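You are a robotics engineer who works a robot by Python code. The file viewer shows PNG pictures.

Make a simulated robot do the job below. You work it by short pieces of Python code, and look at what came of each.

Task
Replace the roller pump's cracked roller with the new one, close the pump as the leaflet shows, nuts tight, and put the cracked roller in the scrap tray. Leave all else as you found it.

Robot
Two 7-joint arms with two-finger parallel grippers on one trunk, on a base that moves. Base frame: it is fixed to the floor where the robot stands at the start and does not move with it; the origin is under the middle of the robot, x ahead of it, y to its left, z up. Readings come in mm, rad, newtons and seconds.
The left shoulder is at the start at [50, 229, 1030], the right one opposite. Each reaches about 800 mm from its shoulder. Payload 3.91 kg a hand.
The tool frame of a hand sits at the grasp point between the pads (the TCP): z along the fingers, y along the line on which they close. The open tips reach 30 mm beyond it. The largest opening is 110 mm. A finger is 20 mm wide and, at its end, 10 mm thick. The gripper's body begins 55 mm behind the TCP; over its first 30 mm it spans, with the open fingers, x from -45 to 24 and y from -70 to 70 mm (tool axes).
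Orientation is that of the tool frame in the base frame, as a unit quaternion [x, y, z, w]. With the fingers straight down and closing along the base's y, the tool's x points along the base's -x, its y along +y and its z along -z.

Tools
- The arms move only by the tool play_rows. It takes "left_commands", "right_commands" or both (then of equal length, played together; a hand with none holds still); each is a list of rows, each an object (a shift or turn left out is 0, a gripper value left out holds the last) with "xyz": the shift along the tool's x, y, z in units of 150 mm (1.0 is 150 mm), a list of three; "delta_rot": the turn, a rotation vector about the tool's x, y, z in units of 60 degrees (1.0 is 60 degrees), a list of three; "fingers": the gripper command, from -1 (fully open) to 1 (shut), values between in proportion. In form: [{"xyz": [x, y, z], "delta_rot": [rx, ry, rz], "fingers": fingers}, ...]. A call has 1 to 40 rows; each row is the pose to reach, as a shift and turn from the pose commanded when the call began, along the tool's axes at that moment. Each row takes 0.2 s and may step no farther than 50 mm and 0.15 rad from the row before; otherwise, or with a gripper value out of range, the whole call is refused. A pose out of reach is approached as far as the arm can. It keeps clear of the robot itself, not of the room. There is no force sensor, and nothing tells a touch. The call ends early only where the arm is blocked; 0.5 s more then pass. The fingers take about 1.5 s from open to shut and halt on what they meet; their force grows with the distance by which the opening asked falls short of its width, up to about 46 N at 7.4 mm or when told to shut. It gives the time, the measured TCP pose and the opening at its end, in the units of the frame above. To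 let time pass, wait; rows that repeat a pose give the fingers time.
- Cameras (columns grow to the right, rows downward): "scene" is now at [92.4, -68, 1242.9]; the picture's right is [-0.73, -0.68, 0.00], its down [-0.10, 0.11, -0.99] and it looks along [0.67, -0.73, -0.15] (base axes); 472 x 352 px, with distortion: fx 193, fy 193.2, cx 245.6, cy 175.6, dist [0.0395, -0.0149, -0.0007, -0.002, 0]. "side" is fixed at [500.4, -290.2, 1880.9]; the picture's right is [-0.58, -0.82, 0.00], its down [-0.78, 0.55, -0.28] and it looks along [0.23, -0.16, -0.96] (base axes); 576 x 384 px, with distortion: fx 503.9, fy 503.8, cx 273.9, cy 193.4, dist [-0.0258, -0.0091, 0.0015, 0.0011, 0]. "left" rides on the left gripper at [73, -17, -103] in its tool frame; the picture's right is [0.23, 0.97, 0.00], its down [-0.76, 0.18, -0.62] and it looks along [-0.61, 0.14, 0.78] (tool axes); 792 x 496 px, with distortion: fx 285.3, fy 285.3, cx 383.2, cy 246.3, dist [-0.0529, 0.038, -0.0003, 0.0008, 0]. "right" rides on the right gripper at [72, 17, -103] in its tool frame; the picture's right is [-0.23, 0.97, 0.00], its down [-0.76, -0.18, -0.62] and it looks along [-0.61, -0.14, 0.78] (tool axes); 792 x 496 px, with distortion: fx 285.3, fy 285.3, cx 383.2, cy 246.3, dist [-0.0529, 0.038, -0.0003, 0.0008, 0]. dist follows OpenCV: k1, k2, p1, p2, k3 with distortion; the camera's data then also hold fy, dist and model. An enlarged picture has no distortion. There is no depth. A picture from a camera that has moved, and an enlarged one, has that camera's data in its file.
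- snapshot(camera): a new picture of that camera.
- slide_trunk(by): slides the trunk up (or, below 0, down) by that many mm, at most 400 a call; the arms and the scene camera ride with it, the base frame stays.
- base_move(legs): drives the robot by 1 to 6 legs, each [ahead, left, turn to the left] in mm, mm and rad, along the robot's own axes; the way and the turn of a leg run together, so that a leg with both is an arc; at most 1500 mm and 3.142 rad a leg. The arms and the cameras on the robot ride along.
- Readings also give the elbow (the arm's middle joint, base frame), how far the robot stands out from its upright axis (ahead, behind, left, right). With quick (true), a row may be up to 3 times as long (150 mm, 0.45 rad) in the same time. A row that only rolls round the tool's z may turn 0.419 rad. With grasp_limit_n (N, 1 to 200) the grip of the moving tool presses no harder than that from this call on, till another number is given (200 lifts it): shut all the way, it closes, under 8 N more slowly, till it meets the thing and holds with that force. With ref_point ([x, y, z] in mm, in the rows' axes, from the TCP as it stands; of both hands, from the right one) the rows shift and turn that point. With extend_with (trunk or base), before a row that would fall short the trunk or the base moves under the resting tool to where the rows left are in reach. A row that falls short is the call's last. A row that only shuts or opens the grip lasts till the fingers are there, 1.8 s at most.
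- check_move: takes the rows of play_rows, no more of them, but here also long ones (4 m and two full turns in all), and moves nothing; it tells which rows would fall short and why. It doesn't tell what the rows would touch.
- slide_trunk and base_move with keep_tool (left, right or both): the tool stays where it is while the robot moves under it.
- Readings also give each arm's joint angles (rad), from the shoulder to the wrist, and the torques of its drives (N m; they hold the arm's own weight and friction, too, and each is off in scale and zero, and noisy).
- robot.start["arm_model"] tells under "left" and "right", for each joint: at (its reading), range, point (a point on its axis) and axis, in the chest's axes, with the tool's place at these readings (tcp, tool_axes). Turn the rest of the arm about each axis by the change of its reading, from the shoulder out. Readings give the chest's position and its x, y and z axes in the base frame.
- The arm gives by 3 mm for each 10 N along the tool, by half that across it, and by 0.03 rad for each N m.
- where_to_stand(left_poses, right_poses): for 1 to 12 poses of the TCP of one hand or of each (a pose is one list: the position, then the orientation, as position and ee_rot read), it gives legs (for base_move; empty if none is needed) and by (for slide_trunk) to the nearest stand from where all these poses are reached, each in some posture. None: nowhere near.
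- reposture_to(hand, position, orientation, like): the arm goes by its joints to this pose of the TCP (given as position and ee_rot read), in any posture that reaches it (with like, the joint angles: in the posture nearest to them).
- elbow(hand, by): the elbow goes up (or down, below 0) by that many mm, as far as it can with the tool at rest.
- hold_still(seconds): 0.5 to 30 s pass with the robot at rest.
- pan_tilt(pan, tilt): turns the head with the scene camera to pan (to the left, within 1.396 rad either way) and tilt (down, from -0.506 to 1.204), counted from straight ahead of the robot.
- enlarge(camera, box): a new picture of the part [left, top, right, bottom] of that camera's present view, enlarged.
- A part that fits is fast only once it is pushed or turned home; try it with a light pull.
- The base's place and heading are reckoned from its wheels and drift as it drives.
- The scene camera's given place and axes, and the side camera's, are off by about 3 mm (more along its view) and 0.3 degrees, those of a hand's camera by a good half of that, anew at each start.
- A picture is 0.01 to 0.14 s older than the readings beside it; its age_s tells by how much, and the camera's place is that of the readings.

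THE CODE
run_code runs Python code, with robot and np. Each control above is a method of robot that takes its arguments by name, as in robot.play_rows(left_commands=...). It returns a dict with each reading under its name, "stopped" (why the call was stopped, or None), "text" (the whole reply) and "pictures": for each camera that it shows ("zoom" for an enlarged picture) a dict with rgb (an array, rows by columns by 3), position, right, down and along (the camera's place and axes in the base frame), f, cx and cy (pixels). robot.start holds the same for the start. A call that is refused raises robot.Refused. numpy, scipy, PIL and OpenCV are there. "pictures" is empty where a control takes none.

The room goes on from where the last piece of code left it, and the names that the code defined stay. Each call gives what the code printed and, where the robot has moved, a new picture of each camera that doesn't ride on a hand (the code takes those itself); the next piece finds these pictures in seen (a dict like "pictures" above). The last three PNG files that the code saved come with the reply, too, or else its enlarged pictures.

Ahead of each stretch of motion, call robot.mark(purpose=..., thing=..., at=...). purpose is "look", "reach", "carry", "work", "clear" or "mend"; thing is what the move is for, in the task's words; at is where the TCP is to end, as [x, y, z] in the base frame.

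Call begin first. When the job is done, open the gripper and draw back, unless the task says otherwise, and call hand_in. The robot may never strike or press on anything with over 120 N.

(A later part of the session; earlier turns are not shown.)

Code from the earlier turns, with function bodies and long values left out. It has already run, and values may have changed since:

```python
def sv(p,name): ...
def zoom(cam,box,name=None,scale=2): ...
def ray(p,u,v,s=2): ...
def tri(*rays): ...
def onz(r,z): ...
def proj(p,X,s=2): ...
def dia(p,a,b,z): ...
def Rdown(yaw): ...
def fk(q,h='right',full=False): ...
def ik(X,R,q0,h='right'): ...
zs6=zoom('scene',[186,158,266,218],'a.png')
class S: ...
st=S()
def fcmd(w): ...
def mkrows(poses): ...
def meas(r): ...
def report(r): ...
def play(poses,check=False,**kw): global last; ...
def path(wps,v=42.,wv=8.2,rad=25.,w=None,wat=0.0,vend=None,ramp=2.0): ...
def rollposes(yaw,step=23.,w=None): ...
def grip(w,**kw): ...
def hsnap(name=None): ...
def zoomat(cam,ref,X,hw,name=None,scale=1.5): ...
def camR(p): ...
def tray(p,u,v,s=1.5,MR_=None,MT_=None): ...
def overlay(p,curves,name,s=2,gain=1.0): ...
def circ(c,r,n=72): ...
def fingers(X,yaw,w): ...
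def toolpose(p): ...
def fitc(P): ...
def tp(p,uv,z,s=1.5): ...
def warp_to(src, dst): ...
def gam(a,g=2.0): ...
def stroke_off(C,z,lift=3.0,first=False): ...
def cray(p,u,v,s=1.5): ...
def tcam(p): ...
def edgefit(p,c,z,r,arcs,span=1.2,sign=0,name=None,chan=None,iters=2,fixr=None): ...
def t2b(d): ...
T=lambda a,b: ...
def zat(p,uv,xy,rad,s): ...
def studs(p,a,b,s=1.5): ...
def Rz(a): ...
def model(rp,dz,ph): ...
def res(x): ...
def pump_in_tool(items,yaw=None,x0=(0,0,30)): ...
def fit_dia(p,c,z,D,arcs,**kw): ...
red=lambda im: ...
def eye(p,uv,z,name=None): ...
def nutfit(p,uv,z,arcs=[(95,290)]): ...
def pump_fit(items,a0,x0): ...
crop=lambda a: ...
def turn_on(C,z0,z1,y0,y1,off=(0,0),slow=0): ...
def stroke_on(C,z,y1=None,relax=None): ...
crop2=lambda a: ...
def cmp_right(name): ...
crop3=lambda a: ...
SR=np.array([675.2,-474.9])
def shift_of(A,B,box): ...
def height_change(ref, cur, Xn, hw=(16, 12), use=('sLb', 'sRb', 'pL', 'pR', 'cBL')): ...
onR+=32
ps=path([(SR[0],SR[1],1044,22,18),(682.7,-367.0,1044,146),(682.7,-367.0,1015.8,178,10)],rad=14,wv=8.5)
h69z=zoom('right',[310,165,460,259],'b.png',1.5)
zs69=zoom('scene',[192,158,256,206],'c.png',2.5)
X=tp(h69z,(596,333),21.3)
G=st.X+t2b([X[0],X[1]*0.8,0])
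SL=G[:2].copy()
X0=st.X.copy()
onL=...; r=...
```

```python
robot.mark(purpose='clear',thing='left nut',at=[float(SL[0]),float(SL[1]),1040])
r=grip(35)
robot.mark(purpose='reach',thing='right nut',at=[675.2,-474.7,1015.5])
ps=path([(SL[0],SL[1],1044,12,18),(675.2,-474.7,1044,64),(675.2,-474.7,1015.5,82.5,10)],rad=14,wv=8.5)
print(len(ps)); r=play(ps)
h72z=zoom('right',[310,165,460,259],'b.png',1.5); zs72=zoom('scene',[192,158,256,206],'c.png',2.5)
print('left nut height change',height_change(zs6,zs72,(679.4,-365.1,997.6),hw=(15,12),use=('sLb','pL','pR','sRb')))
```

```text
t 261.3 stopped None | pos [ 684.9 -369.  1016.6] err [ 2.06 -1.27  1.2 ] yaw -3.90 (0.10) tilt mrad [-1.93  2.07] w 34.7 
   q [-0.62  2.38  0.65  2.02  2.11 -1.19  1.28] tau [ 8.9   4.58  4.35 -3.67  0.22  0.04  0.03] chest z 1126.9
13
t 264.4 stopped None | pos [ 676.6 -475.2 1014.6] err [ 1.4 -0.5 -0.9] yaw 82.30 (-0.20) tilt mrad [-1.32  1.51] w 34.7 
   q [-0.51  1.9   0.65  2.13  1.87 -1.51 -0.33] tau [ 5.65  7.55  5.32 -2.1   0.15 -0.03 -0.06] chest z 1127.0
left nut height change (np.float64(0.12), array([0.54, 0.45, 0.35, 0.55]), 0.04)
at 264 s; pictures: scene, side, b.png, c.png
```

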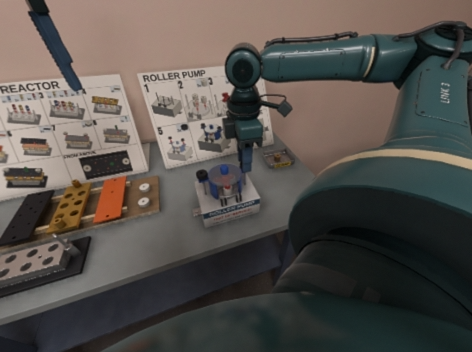

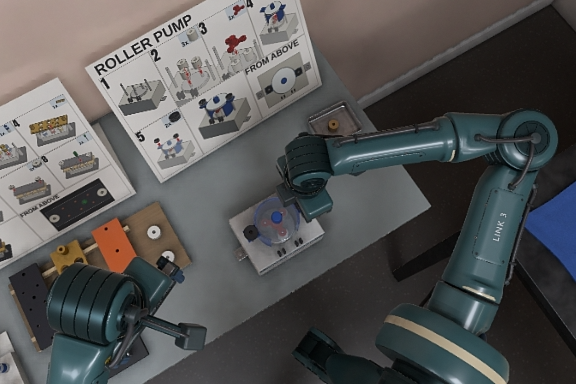

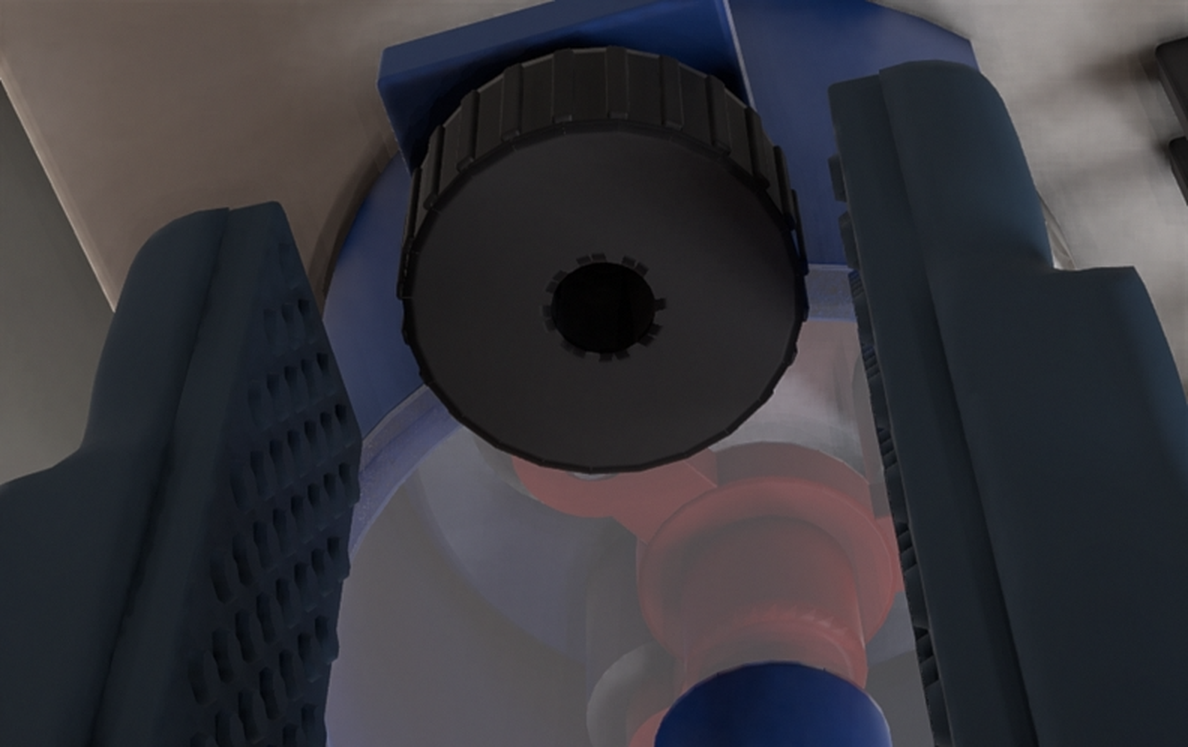

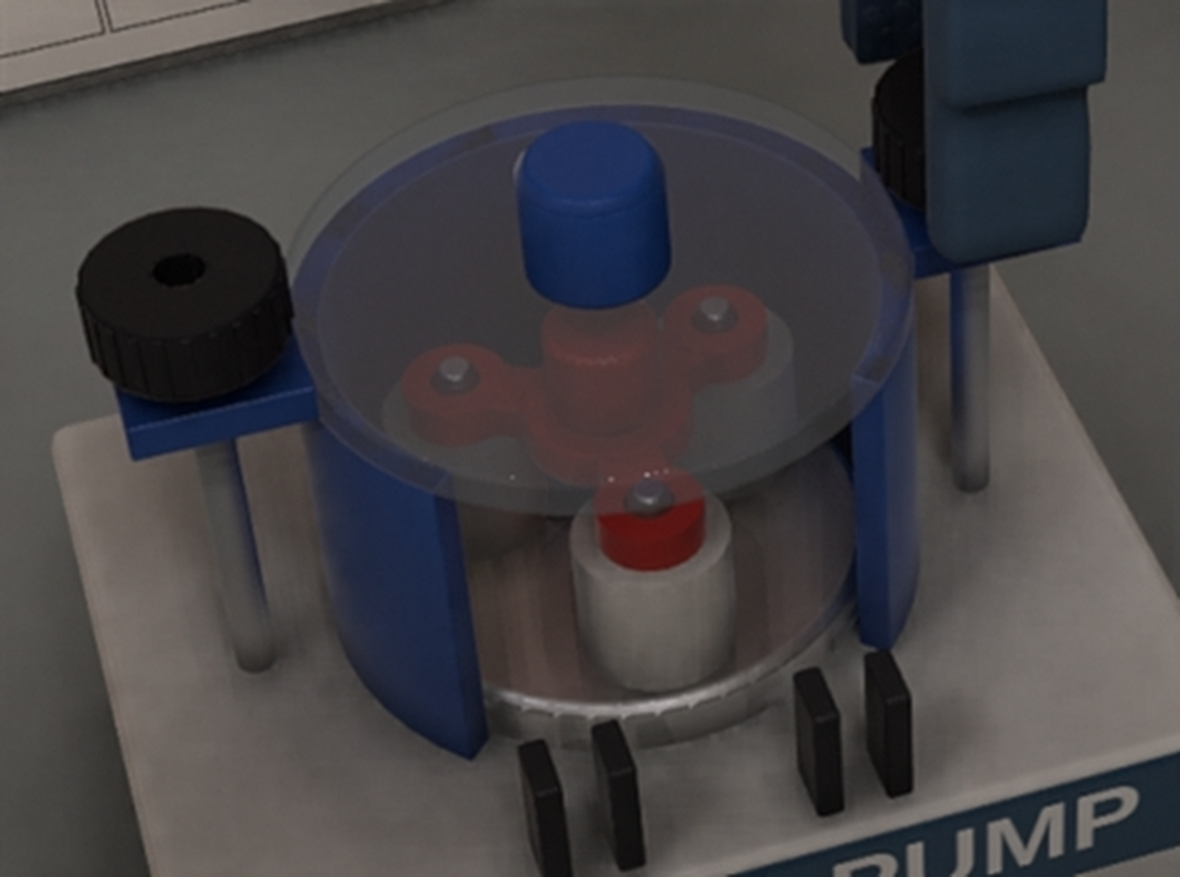

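```python
X,d,e=nutfit(h72z,(603,307),21.3,arcs=[(110,250)]); print(X,d)
X=tp(h72z,(603,307),21.5); G=st.X+t2b([X[0]*0.7,X[1]*0.7,0]); print(X,G)
robot.mark(purpose='work',thing='right nut',at=G.tolist())
r=play([(G,82.5,None),(G,82.5,0)])
h73z=zoom('right',[310,165,460,259],'a.png',1.5)
r=play([(G,82.5-d,None) for d in (10,25,40)])
h74z=zoom('right',[310,165,460,259],'b.png',1.5)
```

```text
[ 1.51  1.67 22.06] 25.714583788198407
[ 1.82  1.74 21.5 ] [ 673.82 -475.81 1015.5 ]
t 265.1 stopped None | pos [ 675.6 -476.7 1015.8] err [ 1.78 -0.89  0.3 ] yaw 82.46 (-0.04) tilt mrad [-2.82  0.19] w 24.7 
   q [-0.5   1.89  0.65  2.13  1.87 -1.52 -0.33] tau [ 5.96  7.22  5.44 -2.1   0.14 -0.06  0.04] chest z 1127.0
t 266.1 stopped None | pos [ 675.1 -476.4 1015.6] err [ 1.28 -0.59  0.1 ] yaw 43.28 (0.78) tilt mrad [3.72 1.47] w 23.8 
   q [-0.48  1.9   0.62  2.14  1.87 -1.51  0.36] tau [ 5.44  7.64  3.99 -2.51  0.23  0.05  0.49] chest z 1126.9
at 266 s; pictures: scene, side, a.png, b.png
```

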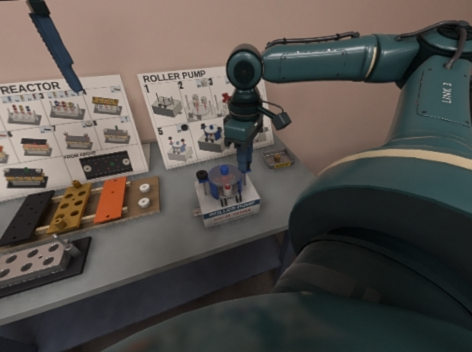

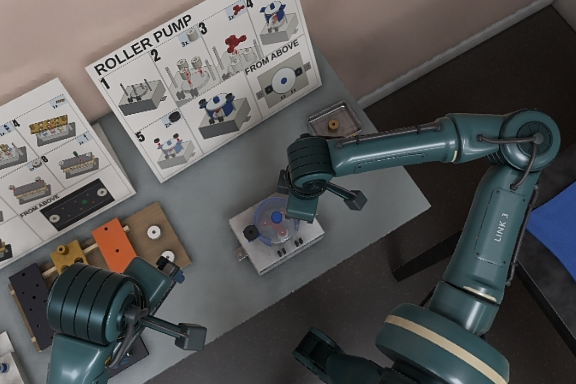

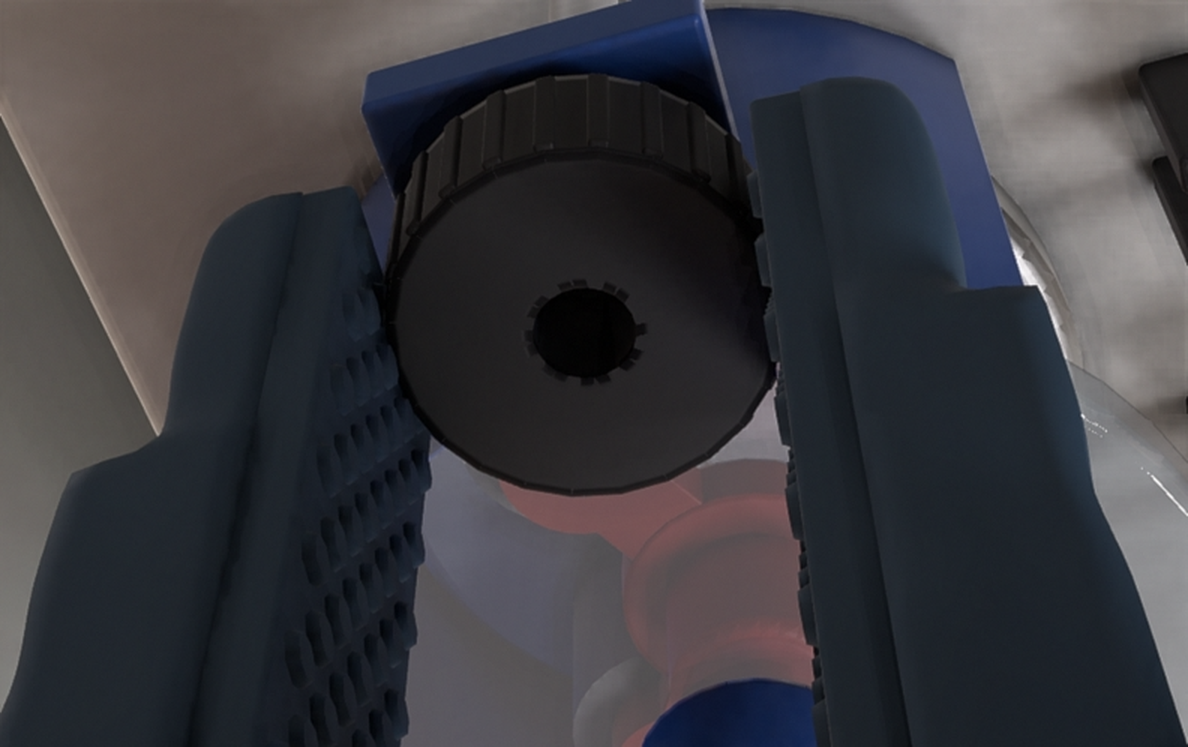

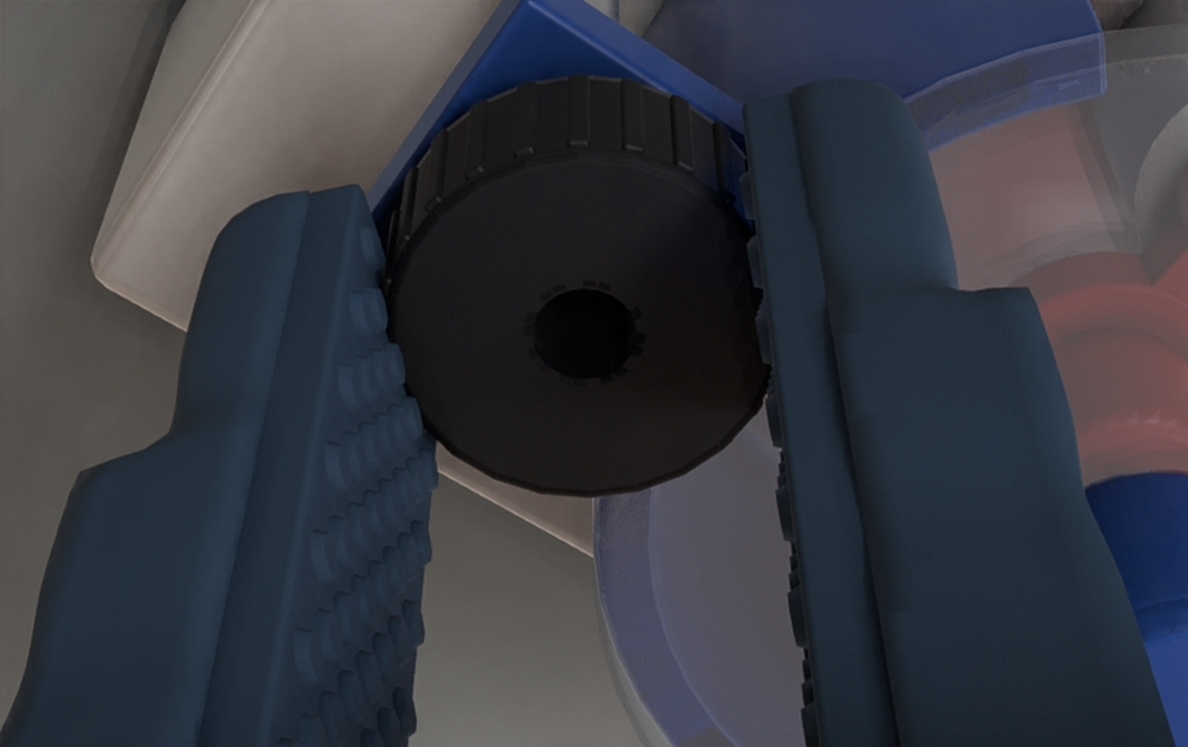

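```python
robot.mark(purpose='clear',thing='right nut',at=[630,-570,1160])
r=grip(36)
ps=path([(st.X[0],st.X[1],1065,40,22),(630,-570,1160,22)],rad=25,w=110,wat=0.35)
r=play(ps)
zf1=zoom('scene',[186,158,266,218],'a.png',2.5)
zf2=zoom('side',[215,95,405,290],'b.png',2)
zf3=zoom('scene',[250,135,320,188],'c.png',2)
print('left',height_change(zs6,zf1,(679.4,-365.1,997.6),hw=(15,12),use=('sLb','pL','pR','sRb')),'right',height_change(zs6,zf1,(671.9,-471.6,997.6),hw=(15,10),use=('sRb','pR','sLb')))
print('knob',height_change(zs6,zf1,(676,-418.6,1000),hw=(12,8),use=('sRb','pR','sLb','pL')))
```

```text
t 266.7 stopped None | pos [ 672.8 -476.1 1014.9] err [-1.02 -0.29 -0.6 ] yaw 42.35 (-0.15) tilt mrad [3.01 3.31] w 35.7 
   q [-0.48  1.9   0.62  2.14  1.87 -1.5   0.37] tau [ 5.61  7.65  5.1  -2.24  0.09 -0.07  0.09] chest z 1126.8
t 268.9 stopped None | pos [ 629.6 -571.2 1159.3] err [-0.4 -1.2 -0.7] yaw 21.79 (-0.21) tilt mrad [2.42 8.61] w 109.8 
   q [ 0.38  1.81  0.27  2.01  2.1  -2.02  0.55] tau [ 3.01  9.14  4.24 -3.25  0.19 -0.07  0.03] chest z 1126.4
left (np.float64(-0.01), array([ 0.05, -0.27, -0.4 , -0.05]), 0.04) right (np.float64(-0.15), array([-0.05, -0.4 ,  0.05]), 0.04)
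knob (np.float64(0.61), array([-0.05, -0.4 ,  0.05, -0.27]), 0.2)
at 269 s; pictures: scene, side, a.png, b.png, c.png
```

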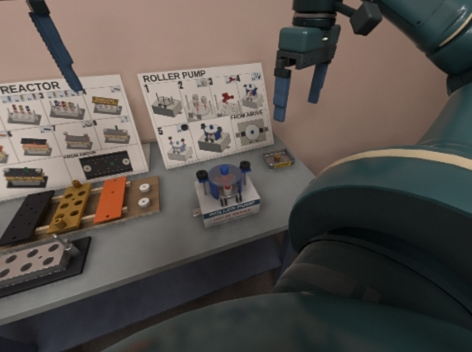

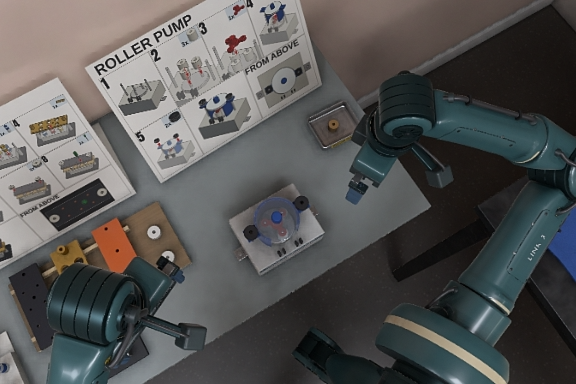

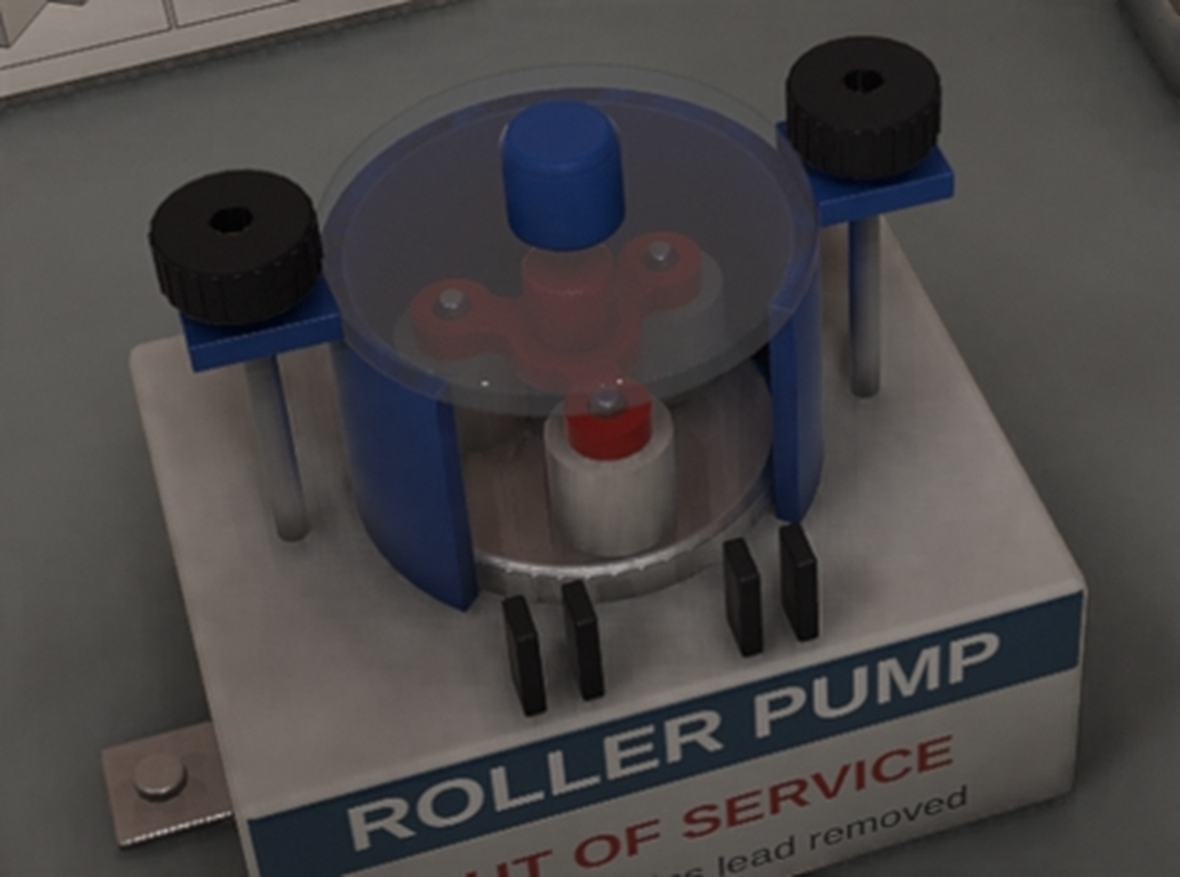

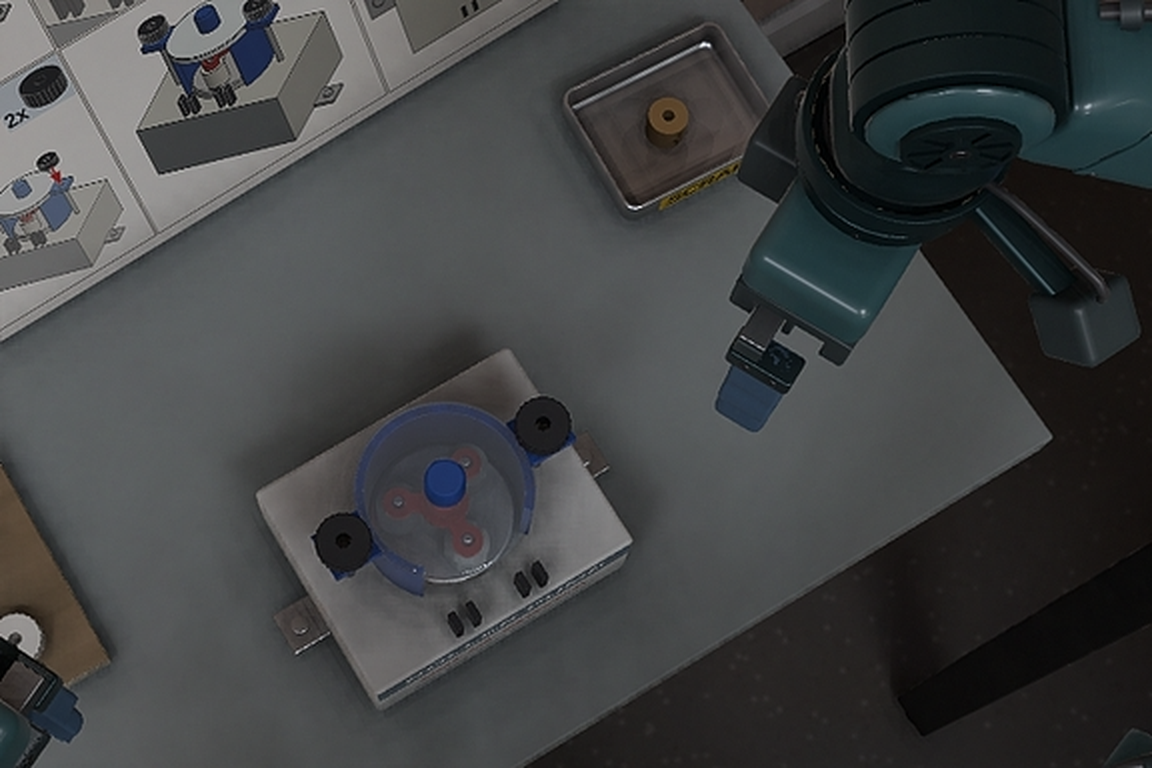

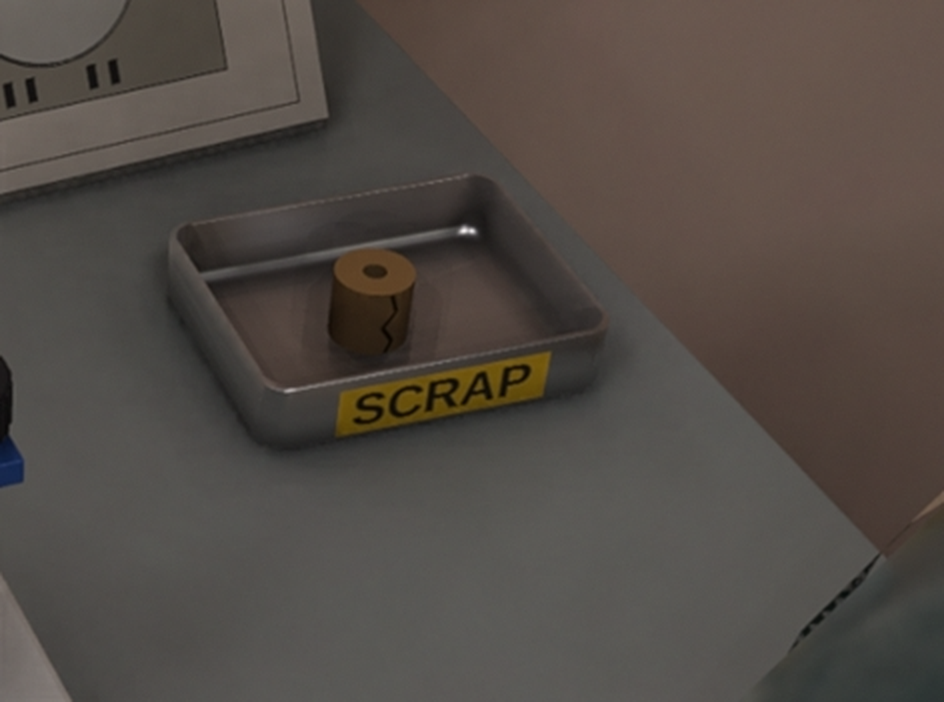

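Request:
hand_in()

```text
Handed in.
```

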